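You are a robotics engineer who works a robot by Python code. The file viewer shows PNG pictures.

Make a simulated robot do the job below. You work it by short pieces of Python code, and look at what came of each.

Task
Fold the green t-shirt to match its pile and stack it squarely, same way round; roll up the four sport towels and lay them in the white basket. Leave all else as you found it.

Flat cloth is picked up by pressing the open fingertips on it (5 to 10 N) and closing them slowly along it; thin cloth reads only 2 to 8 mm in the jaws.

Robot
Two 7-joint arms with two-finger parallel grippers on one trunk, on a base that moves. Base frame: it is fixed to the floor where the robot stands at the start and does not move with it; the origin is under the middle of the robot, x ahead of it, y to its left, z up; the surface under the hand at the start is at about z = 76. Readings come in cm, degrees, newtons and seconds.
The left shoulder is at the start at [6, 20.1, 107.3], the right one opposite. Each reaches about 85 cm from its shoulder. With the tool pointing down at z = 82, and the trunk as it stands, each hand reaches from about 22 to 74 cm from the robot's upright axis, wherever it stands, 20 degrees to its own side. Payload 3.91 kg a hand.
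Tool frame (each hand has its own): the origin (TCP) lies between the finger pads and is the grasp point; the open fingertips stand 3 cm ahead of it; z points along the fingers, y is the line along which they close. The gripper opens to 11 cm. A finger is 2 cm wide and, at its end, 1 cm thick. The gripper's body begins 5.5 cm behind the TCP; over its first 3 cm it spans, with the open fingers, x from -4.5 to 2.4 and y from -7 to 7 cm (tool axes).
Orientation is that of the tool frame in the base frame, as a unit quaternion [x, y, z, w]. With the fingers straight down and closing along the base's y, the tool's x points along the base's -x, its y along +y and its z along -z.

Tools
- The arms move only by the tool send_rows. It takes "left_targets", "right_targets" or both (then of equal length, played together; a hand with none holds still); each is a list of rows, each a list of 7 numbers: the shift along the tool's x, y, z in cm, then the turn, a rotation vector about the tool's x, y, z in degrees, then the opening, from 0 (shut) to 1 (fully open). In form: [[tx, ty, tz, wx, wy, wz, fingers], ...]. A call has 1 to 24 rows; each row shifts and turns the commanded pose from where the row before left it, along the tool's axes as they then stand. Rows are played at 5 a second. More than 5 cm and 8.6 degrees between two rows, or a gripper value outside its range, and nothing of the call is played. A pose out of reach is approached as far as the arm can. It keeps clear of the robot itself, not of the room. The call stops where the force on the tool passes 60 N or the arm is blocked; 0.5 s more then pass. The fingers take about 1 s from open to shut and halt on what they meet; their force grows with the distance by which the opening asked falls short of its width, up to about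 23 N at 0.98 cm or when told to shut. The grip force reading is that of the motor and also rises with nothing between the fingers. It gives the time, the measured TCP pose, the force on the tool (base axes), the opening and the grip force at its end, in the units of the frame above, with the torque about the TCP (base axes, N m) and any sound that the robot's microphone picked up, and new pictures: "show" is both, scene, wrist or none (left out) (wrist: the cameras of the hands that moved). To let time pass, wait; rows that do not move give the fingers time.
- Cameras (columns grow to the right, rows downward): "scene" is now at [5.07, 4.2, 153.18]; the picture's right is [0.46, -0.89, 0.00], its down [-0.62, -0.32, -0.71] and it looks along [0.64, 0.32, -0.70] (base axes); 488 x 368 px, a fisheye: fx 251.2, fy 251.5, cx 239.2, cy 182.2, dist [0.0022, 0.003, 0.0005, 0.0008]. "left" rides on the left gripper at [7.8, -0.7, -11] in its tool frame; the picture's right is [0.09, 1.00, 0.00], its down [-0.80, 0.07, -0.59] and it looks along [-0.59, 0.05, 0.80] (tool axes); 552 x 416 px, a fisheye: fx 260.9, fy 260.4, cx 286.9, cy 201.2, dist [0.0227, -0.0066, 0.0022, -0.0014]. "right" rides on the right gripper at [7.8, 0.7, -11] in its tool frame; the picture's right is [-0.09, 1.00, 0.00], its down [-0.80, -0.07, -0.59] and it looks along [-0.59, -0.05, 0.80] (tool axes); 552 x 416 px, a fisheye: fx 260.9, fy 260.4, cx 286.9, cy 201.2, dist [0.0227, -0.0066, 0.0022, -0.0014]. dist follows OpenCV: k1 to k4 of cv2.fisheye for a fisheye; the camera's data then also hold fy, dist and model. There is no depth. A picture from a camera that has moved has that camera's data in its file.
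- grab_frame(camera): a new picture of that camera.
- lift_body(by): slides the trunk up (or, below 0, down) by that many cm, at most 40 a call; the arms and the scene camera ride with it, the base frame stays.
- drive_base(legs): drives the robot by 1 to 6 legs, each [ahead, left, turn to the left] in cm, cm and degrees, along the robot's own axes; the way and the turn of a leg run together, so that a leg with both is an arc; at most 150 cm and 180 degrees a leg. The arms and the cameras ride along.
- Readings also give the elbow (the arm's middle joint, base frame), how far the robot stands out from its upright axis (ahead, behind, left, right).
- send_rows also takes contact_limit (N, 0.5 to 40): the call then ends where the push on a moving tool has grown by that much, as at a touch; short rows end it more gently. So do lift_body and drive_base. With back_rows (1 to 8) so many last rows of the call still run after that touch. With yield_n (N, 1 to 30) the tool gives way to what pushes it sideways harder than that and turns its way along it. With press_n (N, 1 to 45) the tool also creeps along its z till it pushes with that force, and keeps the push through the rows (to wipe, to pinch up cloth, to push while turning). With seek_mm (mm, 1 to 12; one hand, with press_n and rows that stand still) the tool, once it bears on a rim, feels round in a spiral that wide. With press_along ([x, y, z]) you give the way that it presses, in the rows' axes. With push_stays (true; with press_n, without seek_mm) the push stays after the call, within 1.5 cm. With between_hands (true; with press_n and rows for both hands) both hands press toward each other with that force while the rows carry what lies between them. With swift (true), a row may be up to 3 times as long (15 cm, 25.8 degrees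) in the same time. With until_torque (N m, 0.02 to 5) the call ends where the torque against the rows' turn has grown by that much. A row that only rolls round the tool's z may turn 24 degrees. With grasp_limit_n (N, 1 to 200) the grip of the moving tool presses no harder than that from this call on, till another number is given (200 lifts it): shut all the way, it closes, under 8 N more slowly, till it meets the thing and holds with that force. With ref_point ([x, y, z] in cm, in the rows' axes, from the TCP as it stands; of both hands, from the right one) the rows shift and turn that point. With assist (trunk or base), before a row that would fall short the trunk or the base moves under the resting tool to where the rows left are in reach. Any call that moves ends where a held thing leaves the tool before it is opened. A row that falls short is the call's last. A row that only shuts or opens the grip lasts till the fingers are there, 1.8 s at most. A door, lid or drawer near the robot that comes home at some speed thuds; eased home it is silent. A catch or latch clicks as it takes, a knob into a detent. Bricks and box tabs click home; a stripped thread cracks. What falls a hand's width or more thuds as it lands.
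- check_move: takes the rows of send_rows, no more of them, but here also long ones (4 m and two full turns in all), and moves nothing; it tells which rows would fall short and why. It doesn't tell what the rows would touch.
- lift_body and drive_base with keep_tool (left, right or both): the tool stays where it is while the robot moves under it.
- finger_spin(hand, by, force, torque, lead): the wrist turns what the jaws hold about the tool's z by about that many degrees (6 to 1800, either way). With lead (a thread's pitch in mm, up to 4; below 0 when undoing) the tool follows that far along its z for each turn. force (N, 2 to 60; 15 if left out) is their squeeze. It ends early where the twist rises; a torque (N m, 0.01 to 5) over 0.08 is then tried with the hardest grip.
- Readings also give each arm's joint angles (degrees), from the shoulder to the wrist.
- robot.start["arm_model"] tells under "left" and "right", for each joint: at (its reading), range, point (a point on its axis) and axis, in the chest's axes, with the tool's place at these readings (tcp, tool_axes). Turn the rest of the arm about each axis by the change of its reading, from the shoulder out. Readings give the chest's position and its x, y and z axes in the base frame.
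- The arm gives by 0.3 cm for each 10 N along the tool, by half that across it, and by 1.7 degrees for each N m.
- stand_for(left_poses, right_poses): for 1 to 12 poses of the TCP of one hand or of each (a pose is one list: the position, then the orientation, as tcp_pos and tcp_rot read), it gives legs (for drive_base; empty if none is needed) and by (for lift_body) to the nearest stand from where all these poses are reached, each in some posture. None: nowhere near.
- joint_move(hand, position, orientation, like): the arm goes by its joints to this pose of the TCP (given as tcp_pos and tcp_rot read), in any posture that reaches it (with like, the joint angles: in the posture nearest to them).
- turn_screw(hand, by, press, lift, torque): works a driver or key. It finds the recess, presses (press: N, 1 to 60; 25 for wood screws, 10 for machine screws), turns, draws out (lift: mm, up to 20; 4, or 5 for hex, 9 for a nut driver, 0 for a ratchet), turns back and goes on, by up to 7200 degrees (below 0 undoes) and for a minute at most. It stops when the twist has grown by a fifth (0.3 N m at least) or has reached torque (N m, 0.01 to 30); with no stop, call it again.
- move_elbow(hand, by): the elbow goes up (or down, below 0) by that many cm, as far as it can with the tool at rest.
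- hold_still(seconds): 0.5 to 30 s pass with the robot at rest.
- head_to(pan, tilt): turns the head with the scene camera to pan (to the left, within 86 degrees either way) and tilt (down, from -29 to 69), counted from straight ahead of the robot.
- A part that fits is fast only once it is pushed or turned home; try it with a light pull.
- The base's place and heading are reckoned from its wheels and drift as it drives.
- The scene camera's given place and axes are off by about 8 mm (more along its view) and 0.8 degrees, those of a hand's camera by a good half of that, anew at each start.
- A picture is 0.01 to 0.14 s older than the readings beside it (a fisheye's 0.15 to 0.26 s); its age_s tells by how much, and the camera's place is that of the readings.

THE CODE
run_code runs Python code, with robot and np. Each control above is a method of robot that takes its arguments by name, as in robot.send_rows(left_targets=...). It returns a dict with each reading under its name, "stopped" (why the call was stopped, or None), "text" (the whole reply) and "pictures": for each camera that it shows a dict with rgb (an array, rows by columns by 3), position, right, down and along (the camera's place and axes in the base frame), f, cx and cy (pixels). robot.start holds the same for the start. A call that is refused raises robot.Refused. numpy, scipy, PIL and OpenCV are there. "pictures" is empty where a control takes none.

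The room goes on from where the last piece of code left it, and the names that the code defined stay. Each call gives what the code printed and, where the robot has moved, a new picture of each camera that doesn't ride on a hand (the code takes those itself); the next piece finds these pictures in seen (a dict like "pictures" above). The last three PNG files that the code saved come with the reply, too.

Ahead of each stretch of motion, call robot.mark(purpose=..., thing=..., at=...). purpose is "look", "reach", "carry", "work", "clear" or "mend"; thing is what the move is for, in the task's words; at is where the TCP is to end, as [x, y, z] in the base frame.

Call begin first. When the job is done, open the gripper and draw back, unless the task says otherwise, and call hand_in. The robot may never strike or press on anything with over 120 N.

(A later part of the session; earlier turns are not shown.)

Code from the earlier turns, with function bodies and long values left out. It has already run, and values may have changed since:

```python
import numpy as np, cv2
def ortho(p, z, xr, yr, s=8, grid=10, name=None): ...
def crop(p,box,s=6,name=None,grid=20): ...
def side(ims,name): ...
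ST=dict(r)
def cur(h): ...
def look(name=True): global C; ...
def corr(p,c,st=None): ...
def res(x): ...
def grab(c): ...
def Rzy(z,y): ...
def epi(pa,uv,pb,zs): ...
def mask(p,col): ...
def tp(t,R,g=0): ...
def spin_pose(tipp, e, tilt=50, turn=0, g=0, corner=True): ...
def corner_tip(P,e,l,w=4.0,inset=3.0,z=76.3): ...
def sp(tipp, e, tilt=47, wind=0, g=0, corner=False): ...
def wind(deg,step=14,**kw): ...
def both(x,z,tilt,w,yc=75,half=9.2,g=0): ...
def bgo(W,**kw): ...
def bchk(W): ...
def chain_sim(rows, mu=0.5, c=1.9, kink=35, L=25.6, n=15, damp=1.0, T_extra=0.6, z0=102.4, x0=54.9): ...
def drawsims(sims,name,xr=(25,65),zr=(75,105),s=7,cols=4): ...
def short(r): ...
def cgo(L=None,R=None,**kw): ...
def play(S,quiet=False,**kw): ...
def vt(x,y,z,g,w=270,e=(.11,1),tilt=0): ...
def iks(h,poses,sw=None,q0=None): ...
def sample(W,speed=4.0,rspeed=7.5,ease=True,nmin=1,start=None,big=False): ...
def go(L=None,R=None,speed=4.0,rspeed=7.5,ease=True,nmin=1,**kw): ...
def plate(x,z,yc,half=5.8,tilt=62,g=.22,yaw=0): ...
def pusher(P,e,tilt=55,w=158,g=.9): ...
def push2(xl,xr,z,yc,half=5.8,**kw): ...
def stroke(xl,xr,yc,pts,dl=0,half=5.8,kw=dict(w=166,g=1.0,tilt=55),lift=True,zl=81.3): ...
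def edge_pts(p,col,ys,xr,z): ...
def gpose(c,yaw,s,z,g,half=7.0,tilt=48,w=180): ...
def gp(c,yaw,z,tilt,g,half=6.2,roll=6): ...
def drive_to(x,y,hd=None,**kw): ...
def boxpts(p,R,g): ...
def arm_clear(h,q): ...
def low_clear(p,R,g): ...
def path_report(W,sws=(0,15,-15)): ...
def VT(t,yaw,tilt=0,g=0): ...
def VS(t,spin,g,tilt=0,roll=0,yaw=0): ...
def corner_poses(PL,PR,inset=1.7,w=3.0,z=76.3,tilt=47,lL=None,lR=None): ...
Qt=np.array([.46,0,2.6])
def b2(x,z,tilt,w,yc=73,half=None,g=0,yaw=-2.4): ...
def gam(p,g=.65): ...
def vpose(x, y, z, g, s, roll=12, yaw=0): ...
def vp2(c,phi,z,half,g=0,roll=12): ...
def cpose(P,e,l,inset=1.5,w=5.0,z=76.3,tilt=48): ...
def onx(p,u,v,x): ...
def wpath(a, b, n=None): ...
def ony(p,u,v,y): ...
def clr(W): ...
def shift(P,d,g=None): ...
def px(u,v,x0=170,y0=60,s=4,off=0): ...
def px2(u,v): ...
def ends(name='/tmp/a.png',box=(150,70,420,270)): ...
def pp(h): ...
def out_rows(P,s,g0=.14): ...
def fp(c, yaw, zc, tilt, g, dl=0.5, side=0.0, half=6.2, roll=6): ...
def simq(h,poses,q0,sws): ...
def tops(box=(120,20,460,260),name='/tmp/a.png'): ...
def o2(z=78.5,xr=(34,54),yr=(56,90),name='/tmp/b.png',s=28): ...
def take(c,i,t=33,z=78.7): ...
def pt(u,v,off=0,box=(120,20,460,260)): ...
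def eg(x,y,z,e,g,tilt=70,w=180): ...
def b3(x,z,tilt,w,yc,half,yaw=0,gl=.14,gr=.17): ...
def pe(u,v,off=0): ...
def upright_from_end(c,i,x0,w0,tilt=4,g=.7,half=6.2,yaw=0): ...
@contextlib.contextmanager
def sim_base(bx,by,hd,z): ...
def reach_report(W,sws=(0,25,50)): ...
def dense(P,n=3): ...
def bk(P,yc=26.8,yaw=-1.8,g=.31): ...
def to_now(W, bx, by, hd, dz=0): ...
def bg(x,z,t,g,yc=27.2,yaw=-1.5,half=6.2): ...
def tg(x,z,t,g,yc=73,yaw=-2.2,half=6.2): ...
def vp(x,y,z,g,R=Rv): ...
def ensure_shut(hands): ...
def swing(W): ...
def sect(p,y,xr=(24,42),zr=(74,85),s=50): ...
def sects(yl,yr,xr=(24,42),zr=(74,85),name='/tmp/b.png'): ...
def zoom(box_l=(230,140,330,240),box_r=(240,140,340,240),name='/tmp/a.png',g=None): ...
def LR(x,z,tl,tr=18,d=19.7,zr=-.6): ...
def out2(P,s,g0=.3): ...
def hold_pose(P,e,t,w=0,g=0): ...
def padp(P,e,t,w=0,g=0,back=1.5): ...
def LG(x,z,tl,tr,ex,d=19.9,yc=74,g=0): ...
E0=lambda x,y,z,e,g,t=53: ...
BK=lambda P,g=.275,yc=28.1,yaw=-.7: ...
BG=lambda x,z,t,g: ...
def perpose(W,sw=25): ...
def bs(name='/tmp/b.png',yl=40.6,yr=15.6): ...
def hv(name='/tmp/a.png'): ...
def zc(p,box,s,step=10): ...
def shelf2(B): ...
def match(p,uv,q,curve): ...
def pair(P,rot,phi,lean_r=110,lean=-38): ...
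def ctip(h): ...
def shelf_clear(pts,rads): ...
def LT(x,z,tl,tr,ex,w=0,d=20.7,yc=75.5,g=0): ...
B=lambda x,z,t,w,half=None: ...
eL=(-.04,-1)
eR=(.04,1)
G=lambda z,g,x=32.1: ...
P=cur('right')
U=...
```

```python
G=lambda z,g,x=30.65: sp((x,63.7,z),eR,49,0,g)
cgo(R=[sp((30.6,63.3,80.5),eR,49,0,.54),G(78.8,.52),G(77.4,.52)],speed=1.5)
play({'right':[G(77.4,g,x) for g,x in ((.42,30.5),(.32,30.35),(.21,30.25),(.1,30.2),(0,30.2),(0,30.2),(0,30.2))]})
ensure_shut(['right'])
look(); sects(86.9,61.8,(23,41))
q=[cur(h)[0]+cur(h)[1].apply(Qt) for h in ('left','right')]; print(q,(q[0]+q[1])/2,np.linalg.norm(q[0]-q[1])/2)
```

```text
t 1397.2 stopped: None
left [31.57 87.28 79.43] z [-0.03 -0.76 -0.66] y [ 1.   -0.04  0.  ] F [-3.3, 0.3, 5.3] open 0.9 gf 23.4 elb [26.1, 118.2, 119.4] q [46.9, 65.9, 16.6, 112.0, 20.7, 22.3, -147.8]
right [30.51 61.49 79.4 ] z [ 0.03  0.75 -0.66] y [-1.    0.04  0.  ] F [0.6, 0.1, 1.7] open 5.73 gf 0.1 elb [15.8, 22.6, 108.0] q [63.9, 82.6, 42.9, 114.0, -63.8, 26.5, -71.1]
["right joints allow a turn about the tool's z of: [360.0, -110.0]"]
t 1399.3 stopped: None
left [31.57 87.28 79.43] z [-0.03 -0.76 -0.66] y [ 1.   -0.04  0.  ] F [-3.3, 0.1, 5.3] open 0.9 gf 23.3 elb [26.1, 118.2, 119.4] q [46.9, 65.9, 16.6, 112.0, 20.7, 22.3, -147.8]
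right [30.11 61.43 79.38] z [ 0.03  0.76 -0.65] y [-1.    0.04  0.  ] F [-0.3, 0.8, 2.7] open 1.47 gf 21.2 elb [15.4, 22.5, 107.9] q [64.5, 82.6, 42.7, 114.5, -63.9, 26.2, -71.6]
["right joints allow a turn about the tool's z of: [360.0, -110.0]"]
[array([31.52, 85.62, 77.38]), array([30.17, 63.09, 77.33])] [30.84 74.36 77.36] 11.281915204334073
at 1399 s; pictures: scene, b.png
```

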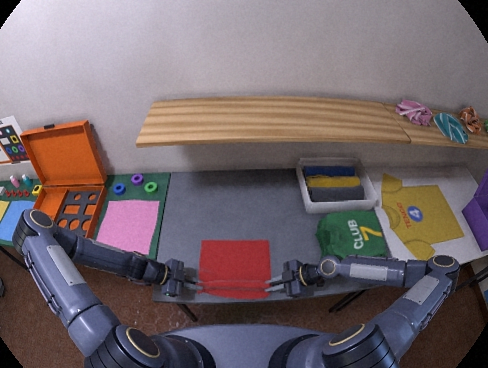

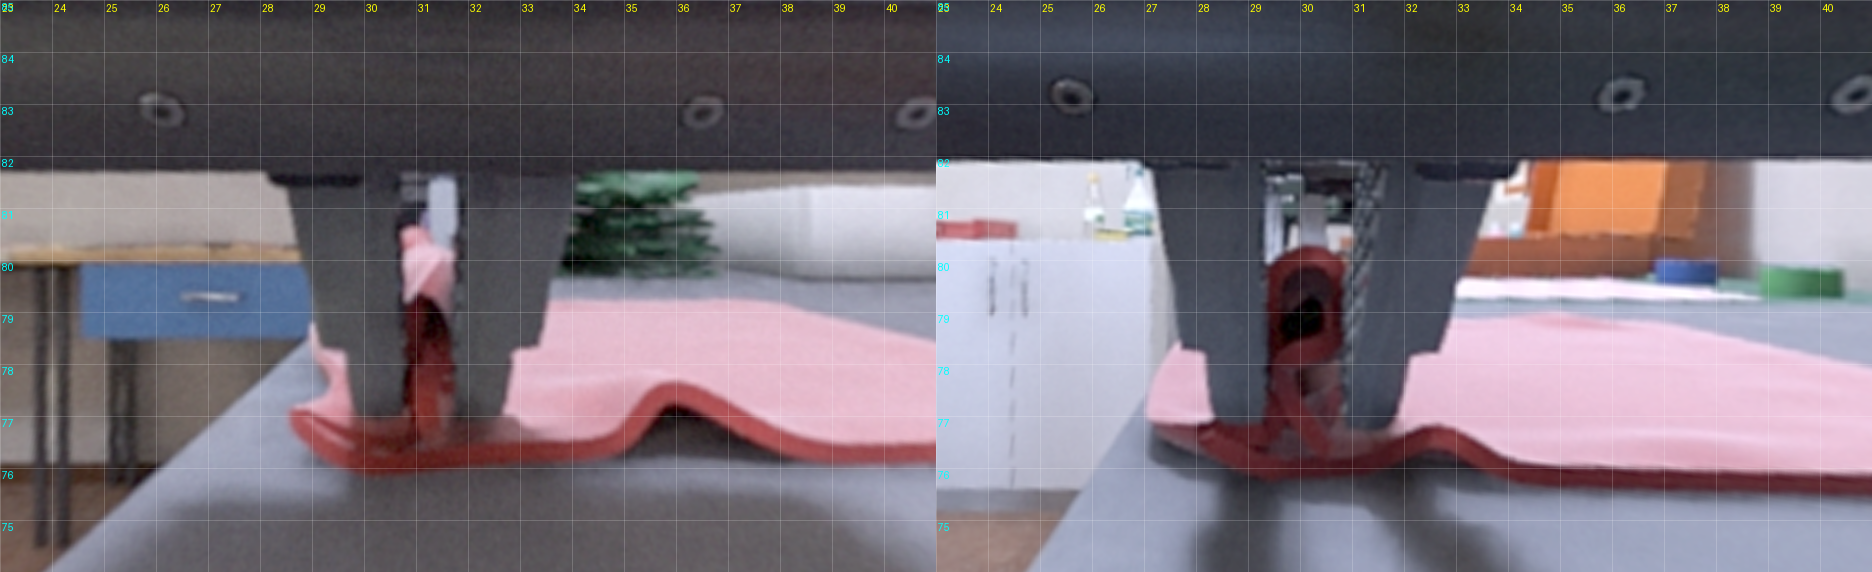

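```python
robot.mark(purpose='work',thing='red sport towel',at=[37,87.5,101])
YC=74.4;YW=-2.2; H0=11.28
B=lambda x,z,t,w,dh=-.42,g=0: b2(x,z,t,w,YC,H0+dh,g,YW)
bgo([b2(31.1,80,52,0,YC,H0-.05,0,-3.2),B(33.1,88,65,0,-.2),B(37,100,82,0,-.42)])
look(); ends('/tmp/a.png',(100,20,460,290)); crop(gam(C['scene']),(150,170,330,310),6,'/tmp/b.png',10)
```

```text
t 1401.2 stopped: None
left [ 37.41  87.65 100.75] z [-0.04 -0.99 -0.14] y [ 1.   -0.04  0.  ] F [-4.1, 0.2, -0.5] open 0.83 gf 22.6 elb [20.5, 120.0, 126.6] q [54.5, 51.5, 33.2, 107.4, 32.1, 62.2, -139.6]
right [ 36.39  61.17 100.82] z [ 0.04  0.99 -0.14] y [-1.    0.04 -0.  ] F [-0.2, 1.8, -0.7] open 1.38 gf 18.4 elb [10.5, 22.1, 103.2] q [73.6, 89.9, 77.8, 111.2, -31.5, 51.4, -82.0]
["left joints allow a turn about the tool's z of: [110.0, -340.0]", "right joints allow a turn about the tool's z of: [330.0, -110.0]"]
at 1402 s; pictures: scene, a.png, b.png
```

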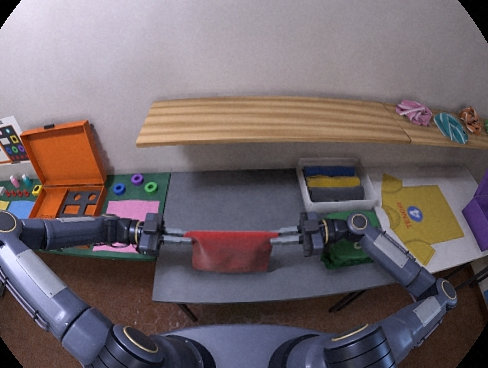

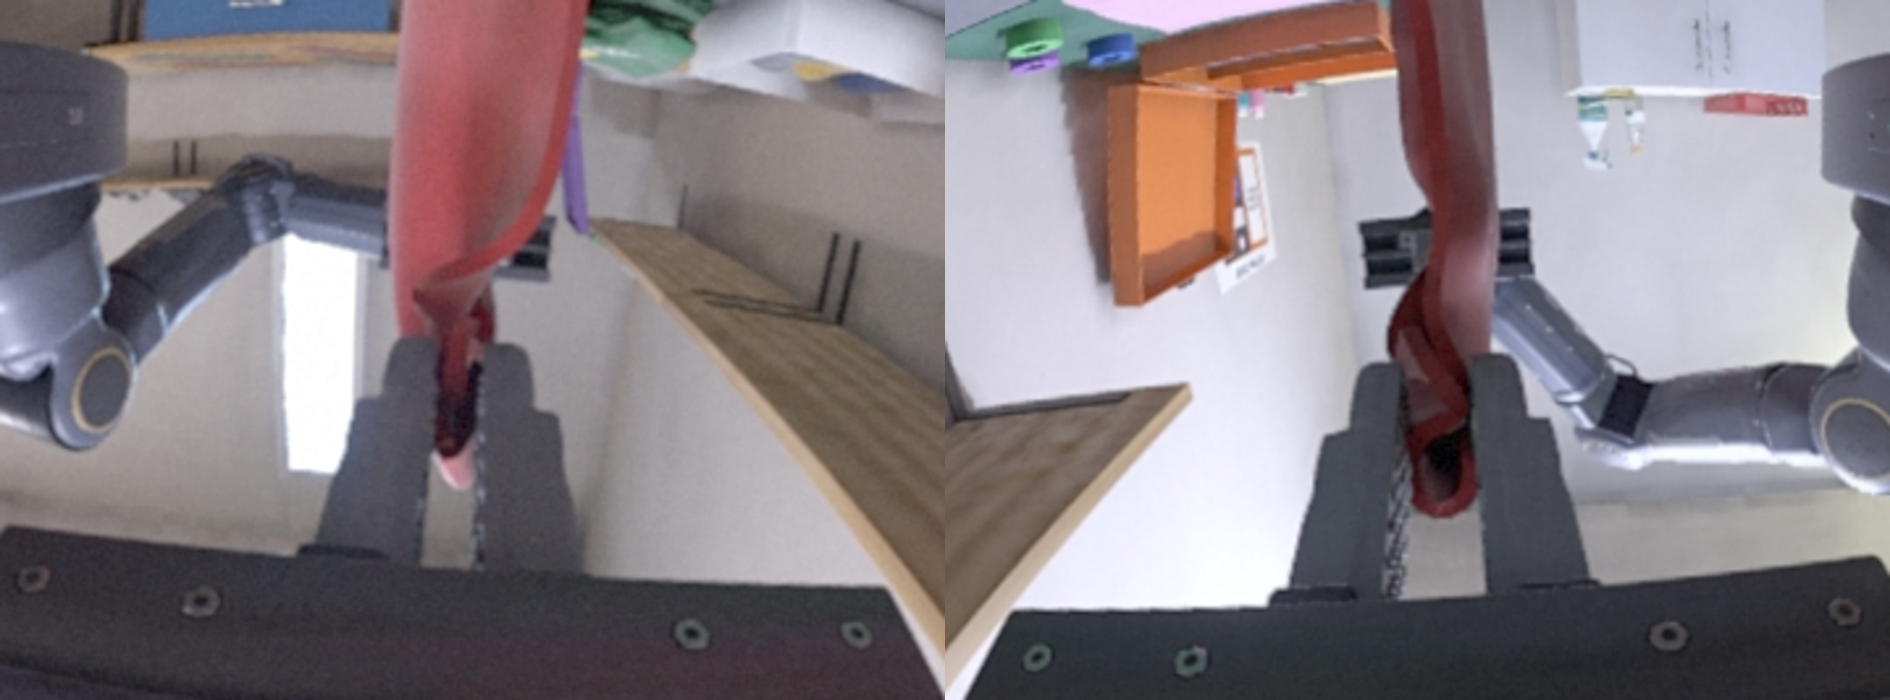

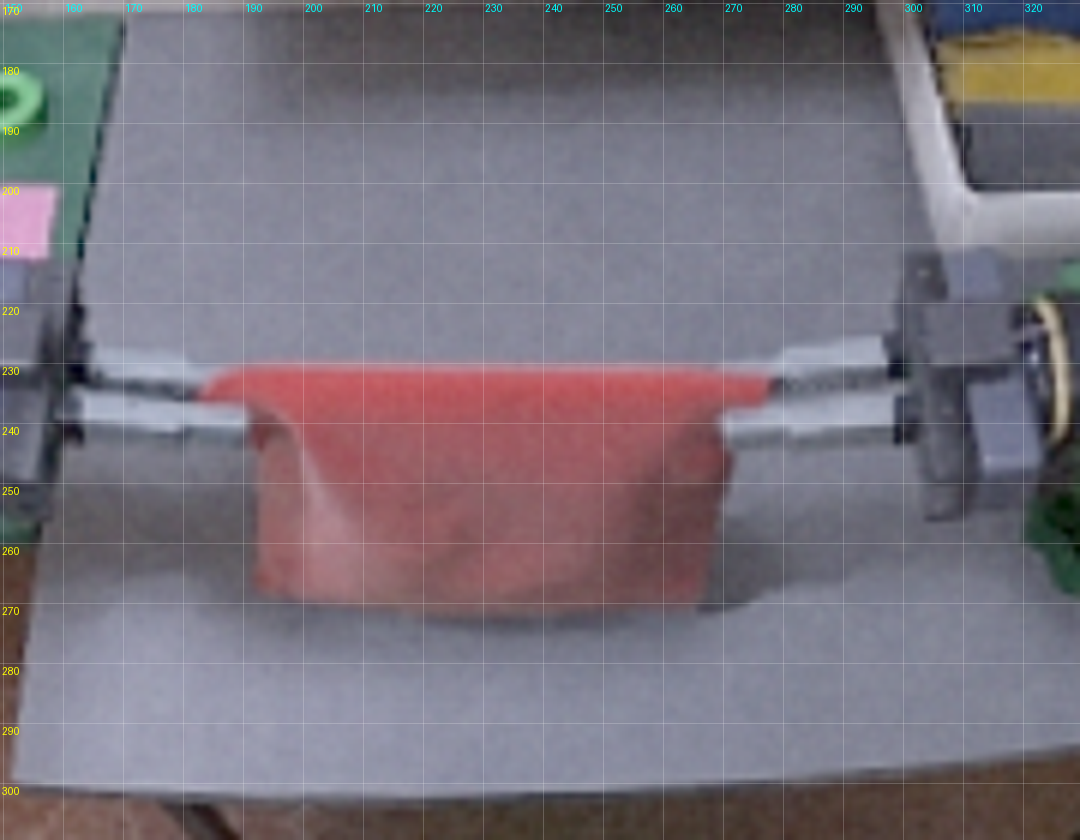

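```python
Wa=[B(38,101,83,48,-.42),B(39,101,84,95,-.42),B(40,101,85,142,-.37),B(41.5,100.5,86,190,-.32)]
Wb=[B(44,100,86,230,-.32),B(46.5,99.3,86,271,-.32),B(49,98.5,86,312,-.32)]
print(bchk(Wa+Wb)['text']); clr(Wb)
bgo(Wa,rspeed=14)
look(); ends('/tmp/a.png',(100,20,460,290))
if abs(ST['right_wrist_force'][1])<7 and ST['right_opening']>.5 and ST['left_opening']>.4:
    bgo(Wb,rspeed=14)
    look(); ends('/tmp/c.png',(100,20,460,290)); crop(gam(C['scene']),(150,150,330,290),6,'/tmp/b.png',10)
```

```text
every row is in reach
every row is in reach
[92.0, 92.0] [8.3, 9.5]
[92.8, 92.8] [8.8, 9.4]
[90.7, 90.7] [9.1, 9.8]
t 1405.8 stopped: None
left [ 42.06  87.84 100.18] z [-0.04 -1.   -0.06] y [-0.98  0.03  0.17] F [-4.4, -4.1, -0.3] open 0.8 gf 21.3 elb [28.8, 110.3, 129.5] q [26.1, 52.4, -2.2, 96.4, 56.0, 84.0, 36.8]
right [ 41.02  60.85 100.2 ] z [ 0.05  1.   -0.07] y [ 0.98 -0.06 -0.17] F [-0.2, 6.4, -0.6] open 0.7 gf 20.2 elb [20.7, 25.6, 121.4] q [49.0, 61.9, 38.7, 100.8, 32.4, 56.8, 54.6]
["left joints allow a turn about the tool's z of: [290.0, -140.0]", "right joints allow a turn about the tool's z of: [140.0, -290.0]"]
t 1411.7 stopped: None
left [49.18 88.   98.99] z [-0.03 -1.   -0.07] y [ 0.67 -0.07  0.74] F [-4.4, -1.4, -0.1] open 0.77 gf 21.9 elb [33.3, 104.1, 126.9] q [13.6, 61.4, -18.1, 79.8, 68.5, 95.3, 163.1]
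right [48.14 60.89 99.04] z [ 0.03  1.   -0.07] y [-0.67 -0.03 -0.74] F [-0.5, 3.6, -0.9] open 0.7 gf 20.0 elb [28.2, 34.1, 124.6] q [26.1, 61.8, 12.9, 83.5, 52.1, 73.7, 170.4]
["left joints allow a turn about the tool's z of: [360.0, -10.0]", "right joints allow a turn about the tool's z of: [0.0, -360.0]"]
at 1413 s; pictures: scene, a.png, c.png, b.png
```

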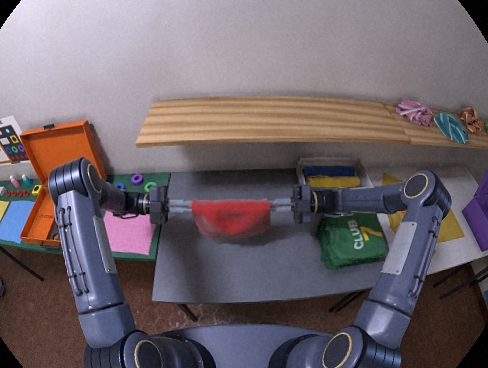

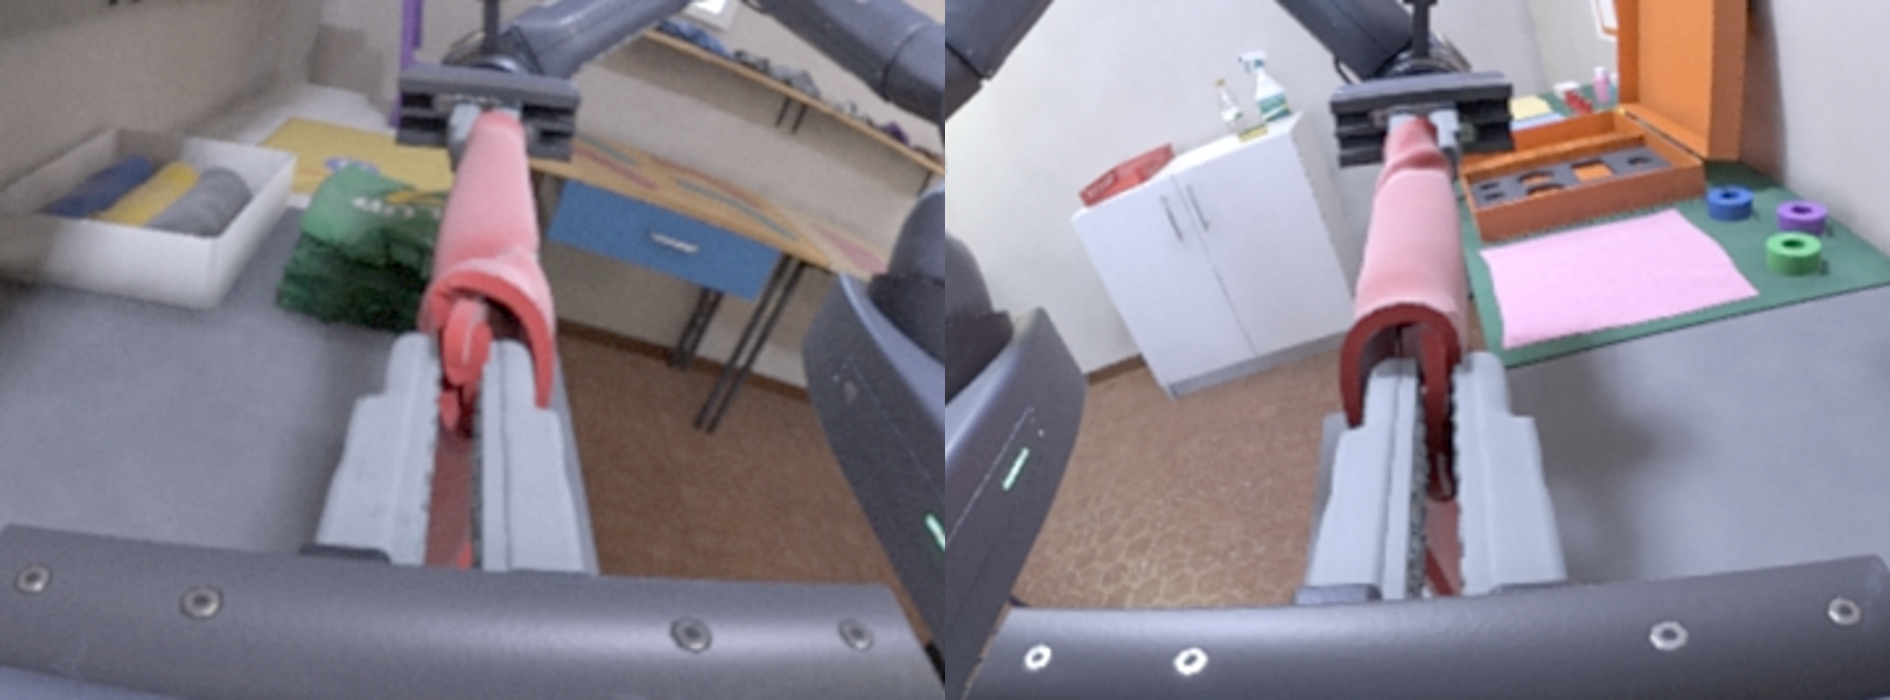

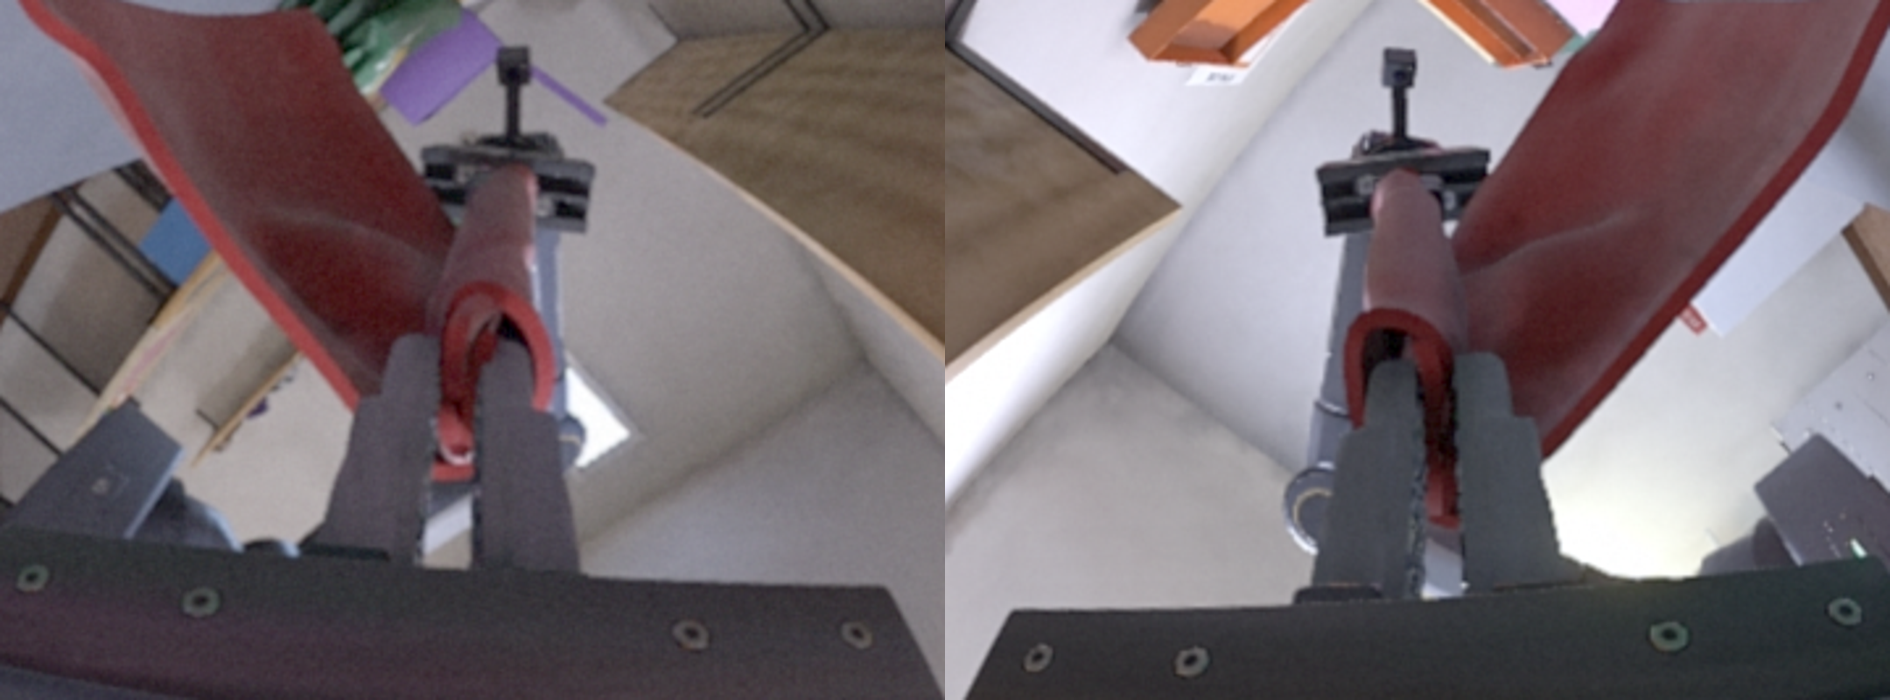

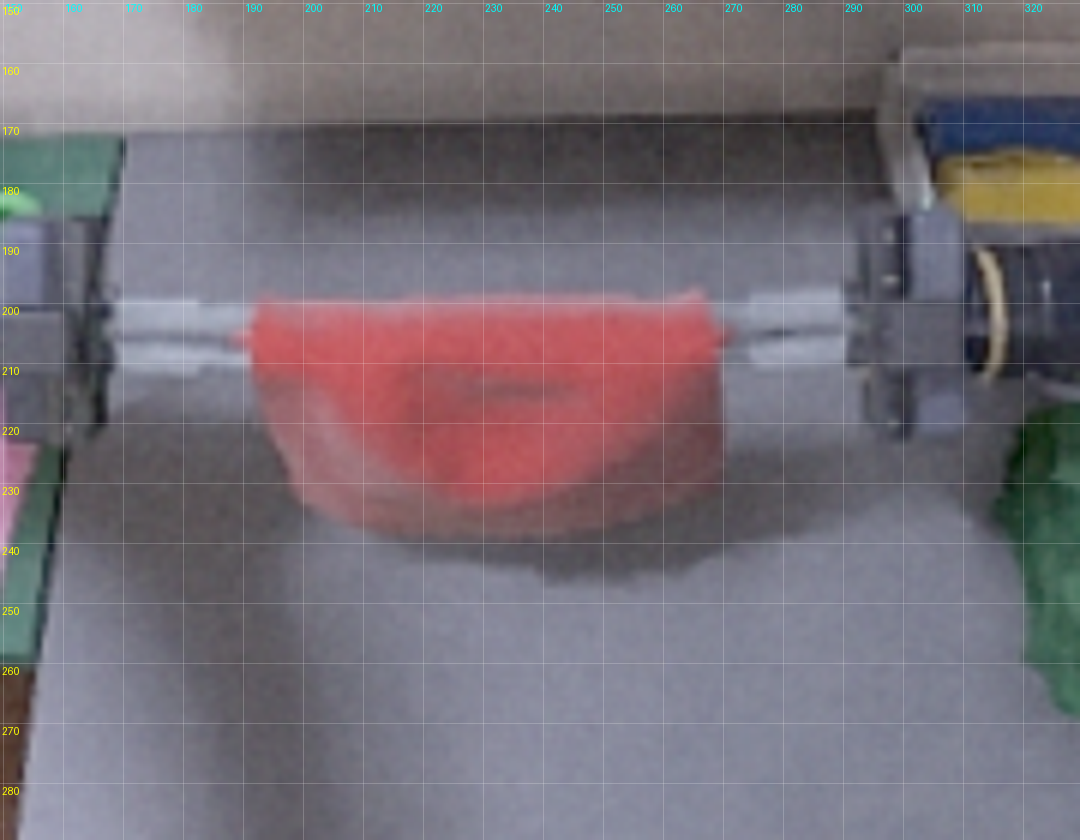

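```python
print(onx(C['scene'],230,239,46),onx(C['scene'],230,239,45),onx(C['scene'],230,239,47))
side([sect(C['left'],86.6,(38,60),(72,104),28),sect(C['right'],62.2,(38,60),(72,104),28)],'/tmp/a.png')
SW=[B(47.6,95,84,315,-.32),B(44.3,90.8,79,319,-.32),B(40.6,86.8,73,324,-.3),B(37.3,83.5,66,330,-.25),B(34.7,81,60,336,-.2),B(33.1,79.3,54,341,-.16),B(32.5,78.4,50,345,-.16)]
print(bchk(SW)['text'])
```

```text
[46.   74.88 82.39] [45.   74.84 84.21] [47.   74.92 80.57]
every row is in reach
every row is in reach
at 1413 s; pictures: scene, a.png
```

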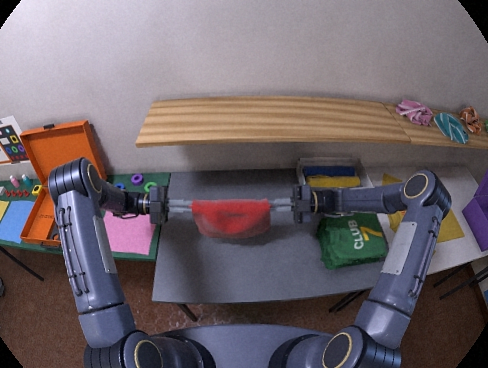

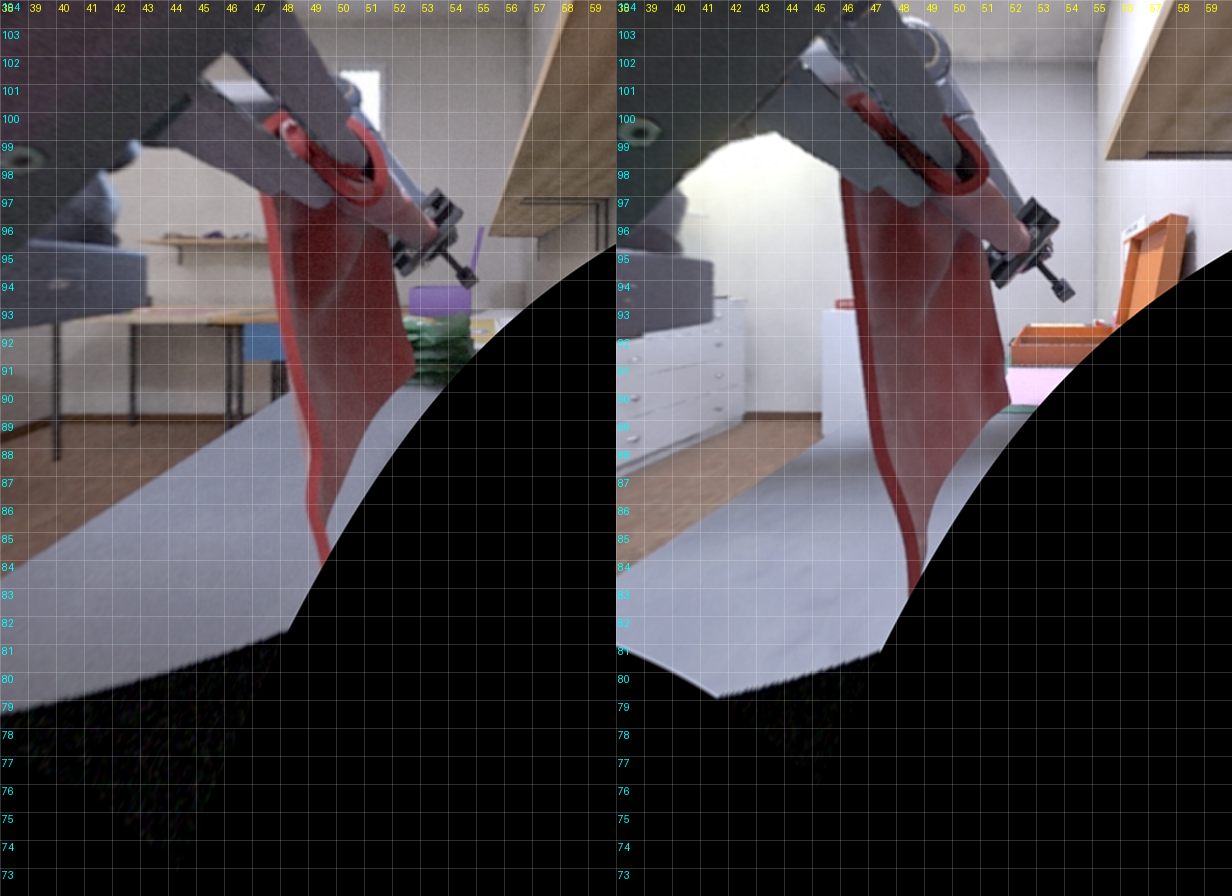

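```python
robot.mark(purpose='work',thing='red sport towel',at=[32.5,87.5,80.5])
swing(SW)
look(); sects(86.8,62.2,(25,45)); ortho(gam(C['scene']),77,(22,56),(52,94),22,2,'/tmp/o.png')
```

```text
t 1414.9 stopped: None
left [32.8  87.26 80.5 ] z [-0.03 -0.77 -0.64] y [ 0.96 -0.21  0.2 ] F [-2.2, -4.2, 1.6] open 0.74 gf 21.9 elb [35.7, 99.1, 124.5] q [5.9, 69.1, -29.6, 110.4, 77.5, 57.9, 159.4]
right [31.8  61.67 80.43] z [ 0.03  0.77 -0.63] y [-0.97 -0.12 -0.2 ] F [1.3, 5.6, 1.4] open 0.7 gf 20.4 elb [30.2, 36.3, 123.2] q [21.9, 66.0, -1.9, 112.7, 66.5, 32.7, 166.0]
["left joints allow a turn about the tool's z of: [360.0, -10.0]", "right joints allow a turn about the tool's z of: [10.0, -360.0]"]
at 1415 s; pictures: scene, b.png, o.png
```

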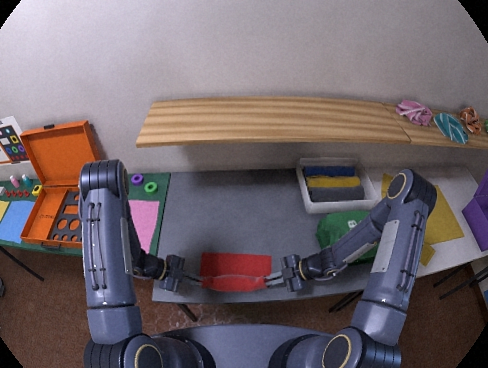

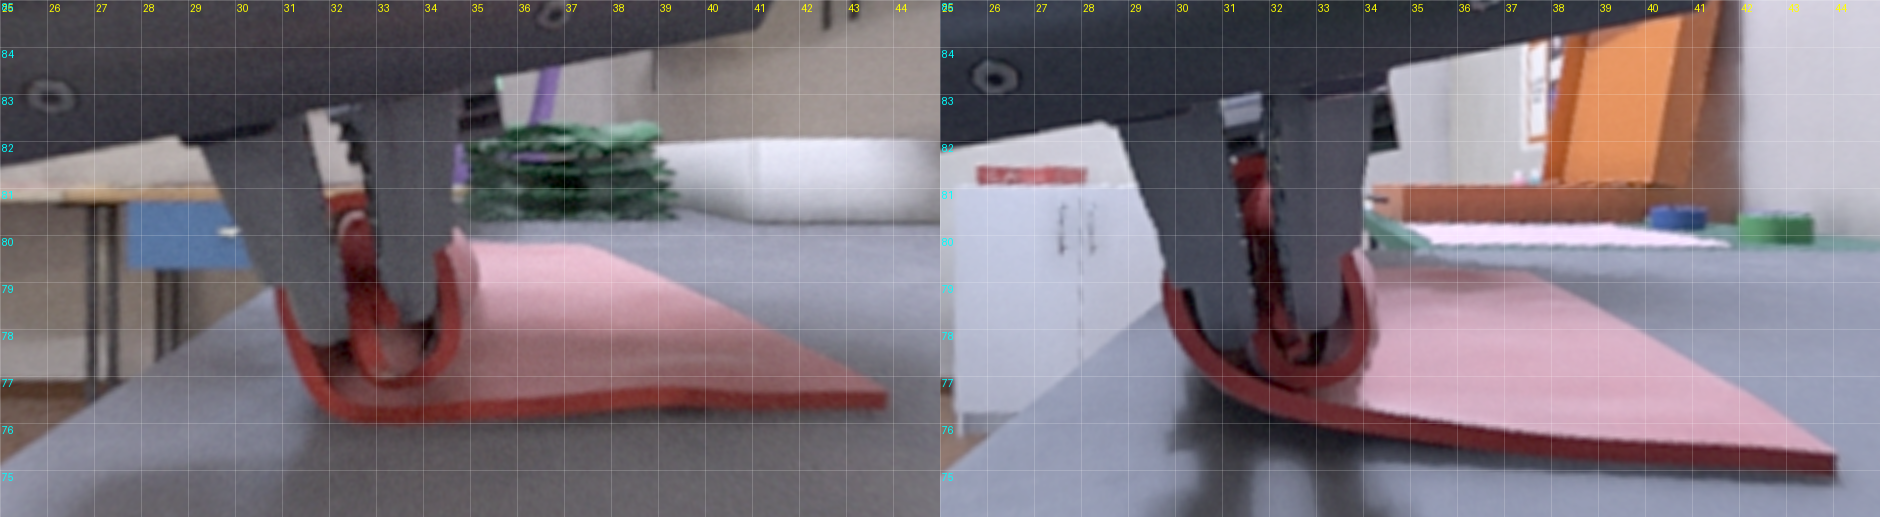

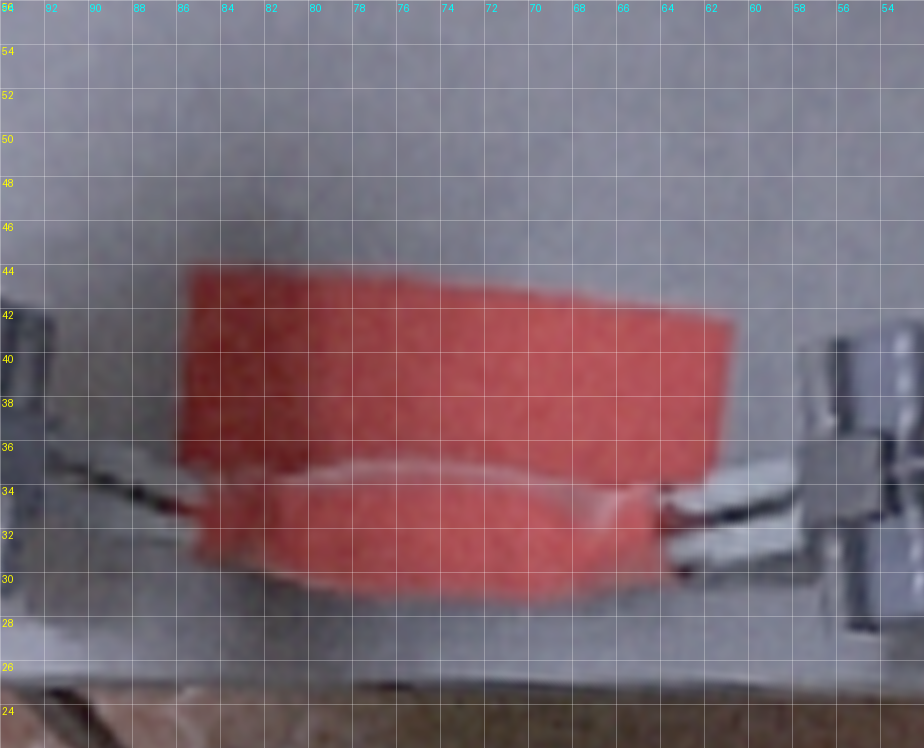

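```python
robot.mark(purpose='work',thing='red sport towel',at=[32.7,88.5,83])
P=cur('left'); eL=(-.07,-1); eR=(.07,1)
cgo(L=out_rows(P,1,.14),speed=1.6,ease=False)
U=[sp((33,91.3,82.6),eL,50,270,.42),sp((32.9,90.7,83.3),eL,50,180,.55),sp((32.8,89.4,83.4),eL,50,90,.66),sp((32.7,87.6,83),eL,50,25,.7),sp((32.6,86.3,82),eL,51,0,.7)]
cgo(L=U,rspeed=22)
look(); sects(86.4,62.2,(25,45)); ortho(gam(C['scene']),78,(22,56),(52,94),22,2,'/tmp/o.png'); ortho(gam(C['left']),76.4,(26,46),(80,94),45,1,'/tmp/c.png')
```

```text
t 1416.8 stopped: None
left [33.06 93.02 82.86] z [-0.03 -0.76 -0.64] y [ 0.96 -0.21  0.19] F [-2.8, 1.4, -0.2] open 3.36 gf 0.1 elb [34.4, 101.4, 126.5] q [8.9, 64.1, -35.5, 108.7, 68.9, 63.3, 162.8]
right [31.78 61.5  80.38] z [ 0.03  0.77 -0.64] y [-0.97 -0.13 -0.2 ] F [0.7, 0.2, 0.6] open 0.7 gf 20.6 elb [30.3, 36.4, 123.4] q [21.6, 65.8, -2.2, 112.7, 66.3, 32.5, 166.3]
["left joints allow a turn about the tool's z of: [360.0, -10.0]"]
t 1420.6 stopped: None
left [32.76 88.62 83.84] z [-0.06 -0.78 -0.63] y [ 1.   -0.08  0.  ] F [-2.7, 1.8, 0.1] open 7.55 gf 0.0 elb [21.6, 121.5, 120.0] q [57.1, 63.0, 31.1, 112.3, -7.5, 29.8, -121.2]
right [31.78 61.53 80.39] z [ 0.03  0.77 -0.64] y [-0.97 -0.13 -0.2 ] F [0.6, 0.1, 0.5] open 0.7 gf 20.5 elb [30.2, 36.4, 123.4] q [21.5, 65.7, -2.3, 112.7, 66.3, 32.6, 166.4]
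["left joints allow a turn about the tool's z of: [100.0, -350.0]"]
at 1421 s; pictures: scene, b.png, o.png, c.png
```

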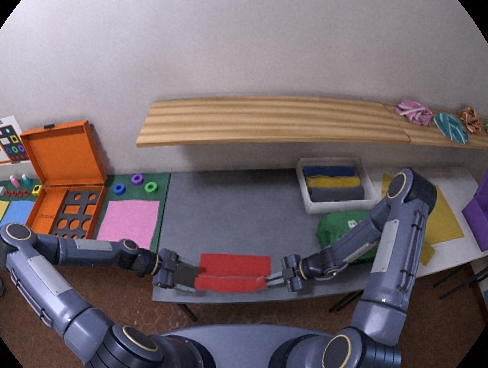

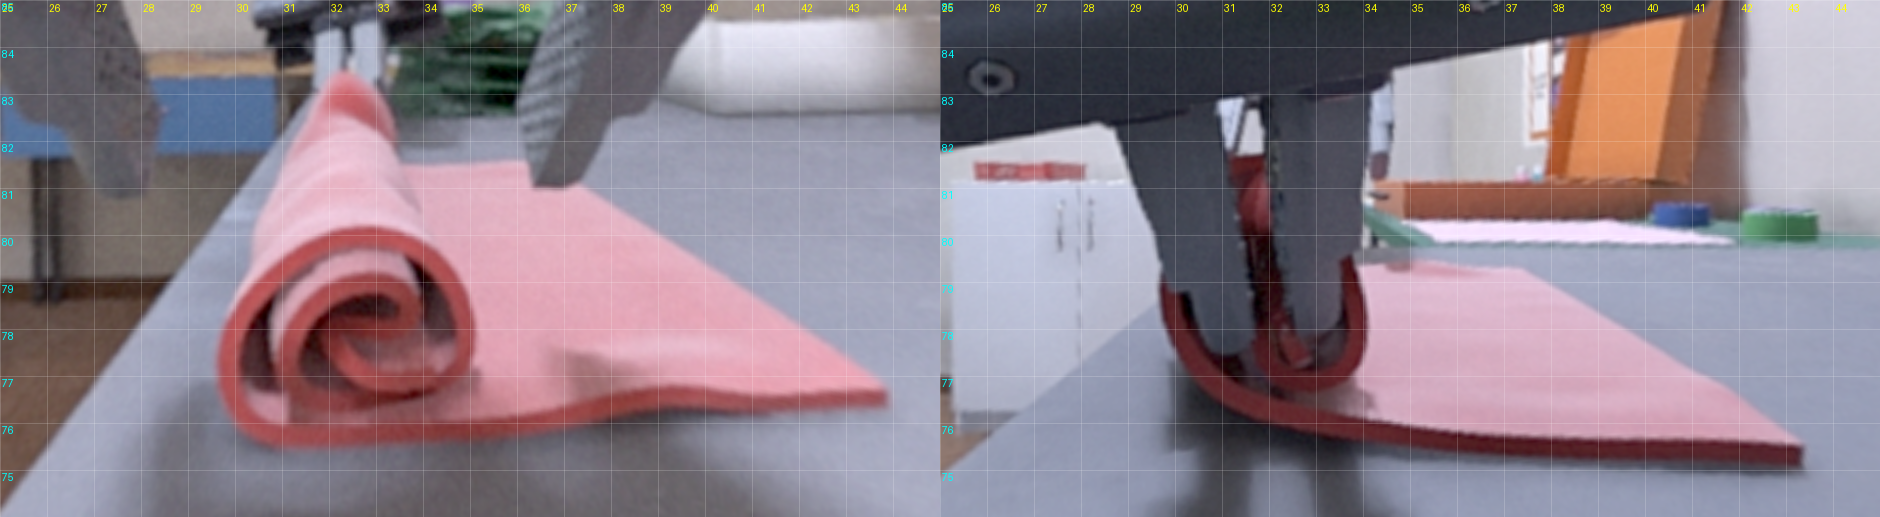

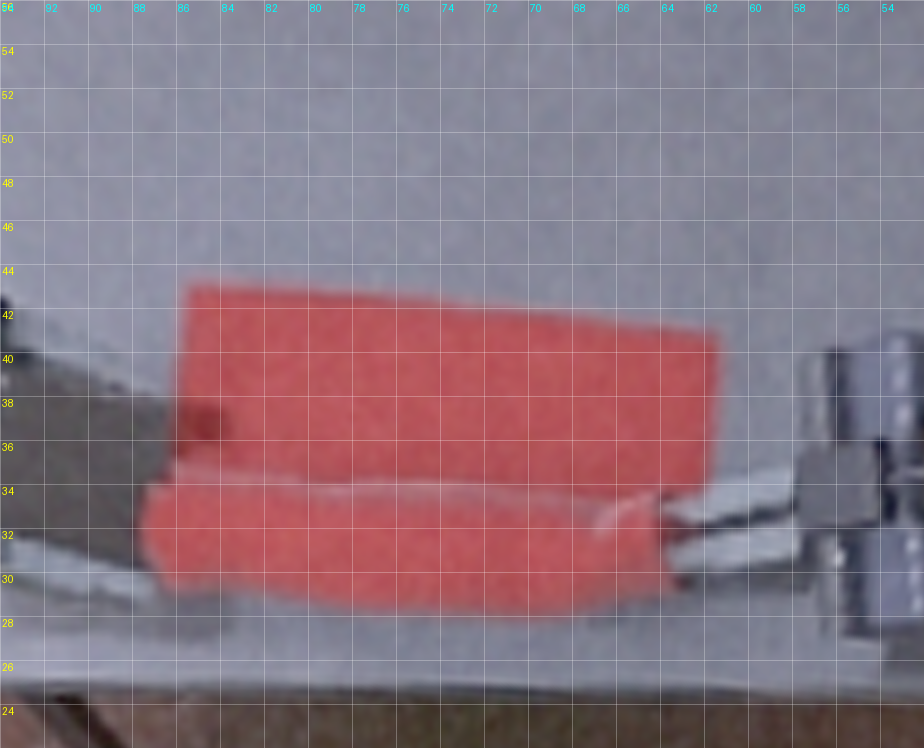

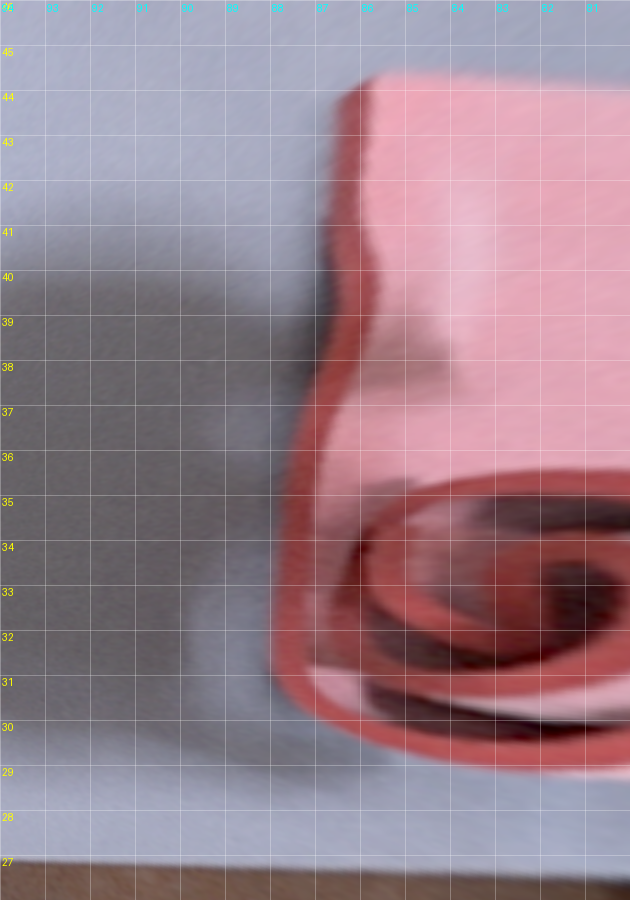

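```python
cgo(L=[E0(32.45,85.7,80.5,eL,.64),E0(32.4,85.0,78.0,eL,.61)],speed=1.7)
play({'left':[E0(32.4+dx,85.0,z,eL,g) for g,z,dx in ((.5,78.05,.05),(.38,78.2,.1),(.27,78.4,.15),(.17,78.6,.2),(.15,78.65,.2),(.15,78.65,.2))]})
robot.mark(purpose='work',thing='red sport towel',at=[31.5,60.5,83])
P=cur('right')
cgo(R=out_rows(P,-1,.14),speed=1.6,ease=False)
U=[sp((31.7,57.8,82.6),eR,50,270,.42),sp((31.6,58.4,83.3),eR,50,180,.55),sp((31.5,59.6,83.4),eR,50,90,.66),sp((31.4,61.3,83),eR,50,25,.68),sp((31.3,62.6,82),eR,51,0,.68)]
cgo(R=U,rspeed=22)
look(); sects(87,62.2,(25,45)); ortho(gam(C['scene']),78,(22,56),(52,94),22,2,'/tmp/o.png'); ortho(gam(C['right']),76.4,(26,46),(56,70),45,1,'/tmp/c.png')
```

```text
t 1422.0 stopped: None
left [32.48 87.49 79.83] z [-0.05 -0.8  -0.6 ] y [ 1.   -0.06  0.  ] F [-2.9, 1.3, 0.2] open 6.69 gf 0.0 elb [22.2, 121.7, 115.3] q [57.9, 70.9, 29.4, 108.3, -9.1, 27.9, -123.6]
right [31.77 61.53 80.39] z [ 0.03  0.77 -0.64] y [-0.97 -0.13 -0.2 ] F [0.7, 0.1, 0.5] open 0.7 gf 20.6 elb [30.2, 36.4, 123.4] q [21.5, 65.7, -2.3, 112.7, 66.3, 32.6, 166.4]
["left joints allow a turn about the tool's z of: [90.0, -360.0]"]
t 1423.5 stopped: None
left [32.82 87.28 80.47] z [-0.06 -0.79 -0.6 ] y [ 1.   -0.07 -0.  ] F [-2.9, 1.6, 0.6] open 1.98 gf 8.0 elb [22.6, 121.4, 116.0] q [56.8, 70.0, 29.7, 108.5, -8.8, 28.4, -122.5]
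right [31.77 61.53 80.38] z [ 0.03  0.77 -0.64] y [-0.97 -0.13 -0.2 ] F [0.6, 0.1, 0.5] open 0.7 gf 21.2 elb [30.2, 36.4, 123.4] q [21.5, 65.7, -2.3, 112.7, 66.3, 32.6, 166.4]
["left joints allow a turn about the tool's z of: [90.0, -360.0]"]
t 1424.7 stopped: None
left [32.81 87.28 80.46] z [-0.06 -0.79 -0.6 ] y [ 1.   -0.07 -0.  ] F [-2.8, 1.3, 0.7] open 1.86 gf 5.4 elb [22.6, 121.4, 115.9] q [56.8, 70.0, 29.7, 108.4, -8.8, 28.4, -122.6]
right [31.57 55.93 82.77] z [ 0.03  0.77 -0.64] y [-0.97 -0.13 -0.19] F [0.3, 0.1, 0.2] open 3.3 gf 0.1 elb [28.5, 35.8, 126.8] q [21.7, 59.2, -10.3, 112.4, 58.7, 42.2, 171.0]
["right joints allow a turn about the tool's z of: [10.0, -360.0]"]
t 1428.7 stopped: None
left [32.81 87.28 80.49] z [-0.06 -0.79 -0.6 ] y [ 1.   -0.07 -0.  ] F [-2.9, 1.4, 0.6] open 1.86 gf 5.2 elb [22.6, 121.4, 115.9] q [56.8, 69.8, 29.7, 108.5, -8.7, 28.4, -122.5]
right [31.14 60.28 83.93] z [ 0.06  0.77 -0.63] y [-1.    0.07 -0.01] F [0.4, -0.3, 0.5] open 7.42 gf 0.0 elb [13.5, 21.4, 110.2] q [67.6, 78.1, 49.4, 118.0, -59.6, 29.6, -71.3]
["right joints allow a turn about the tool's z of: [350.0, -110.0]"]
at 1429 s; pictures: scene, b.png, o.png, c.png
```

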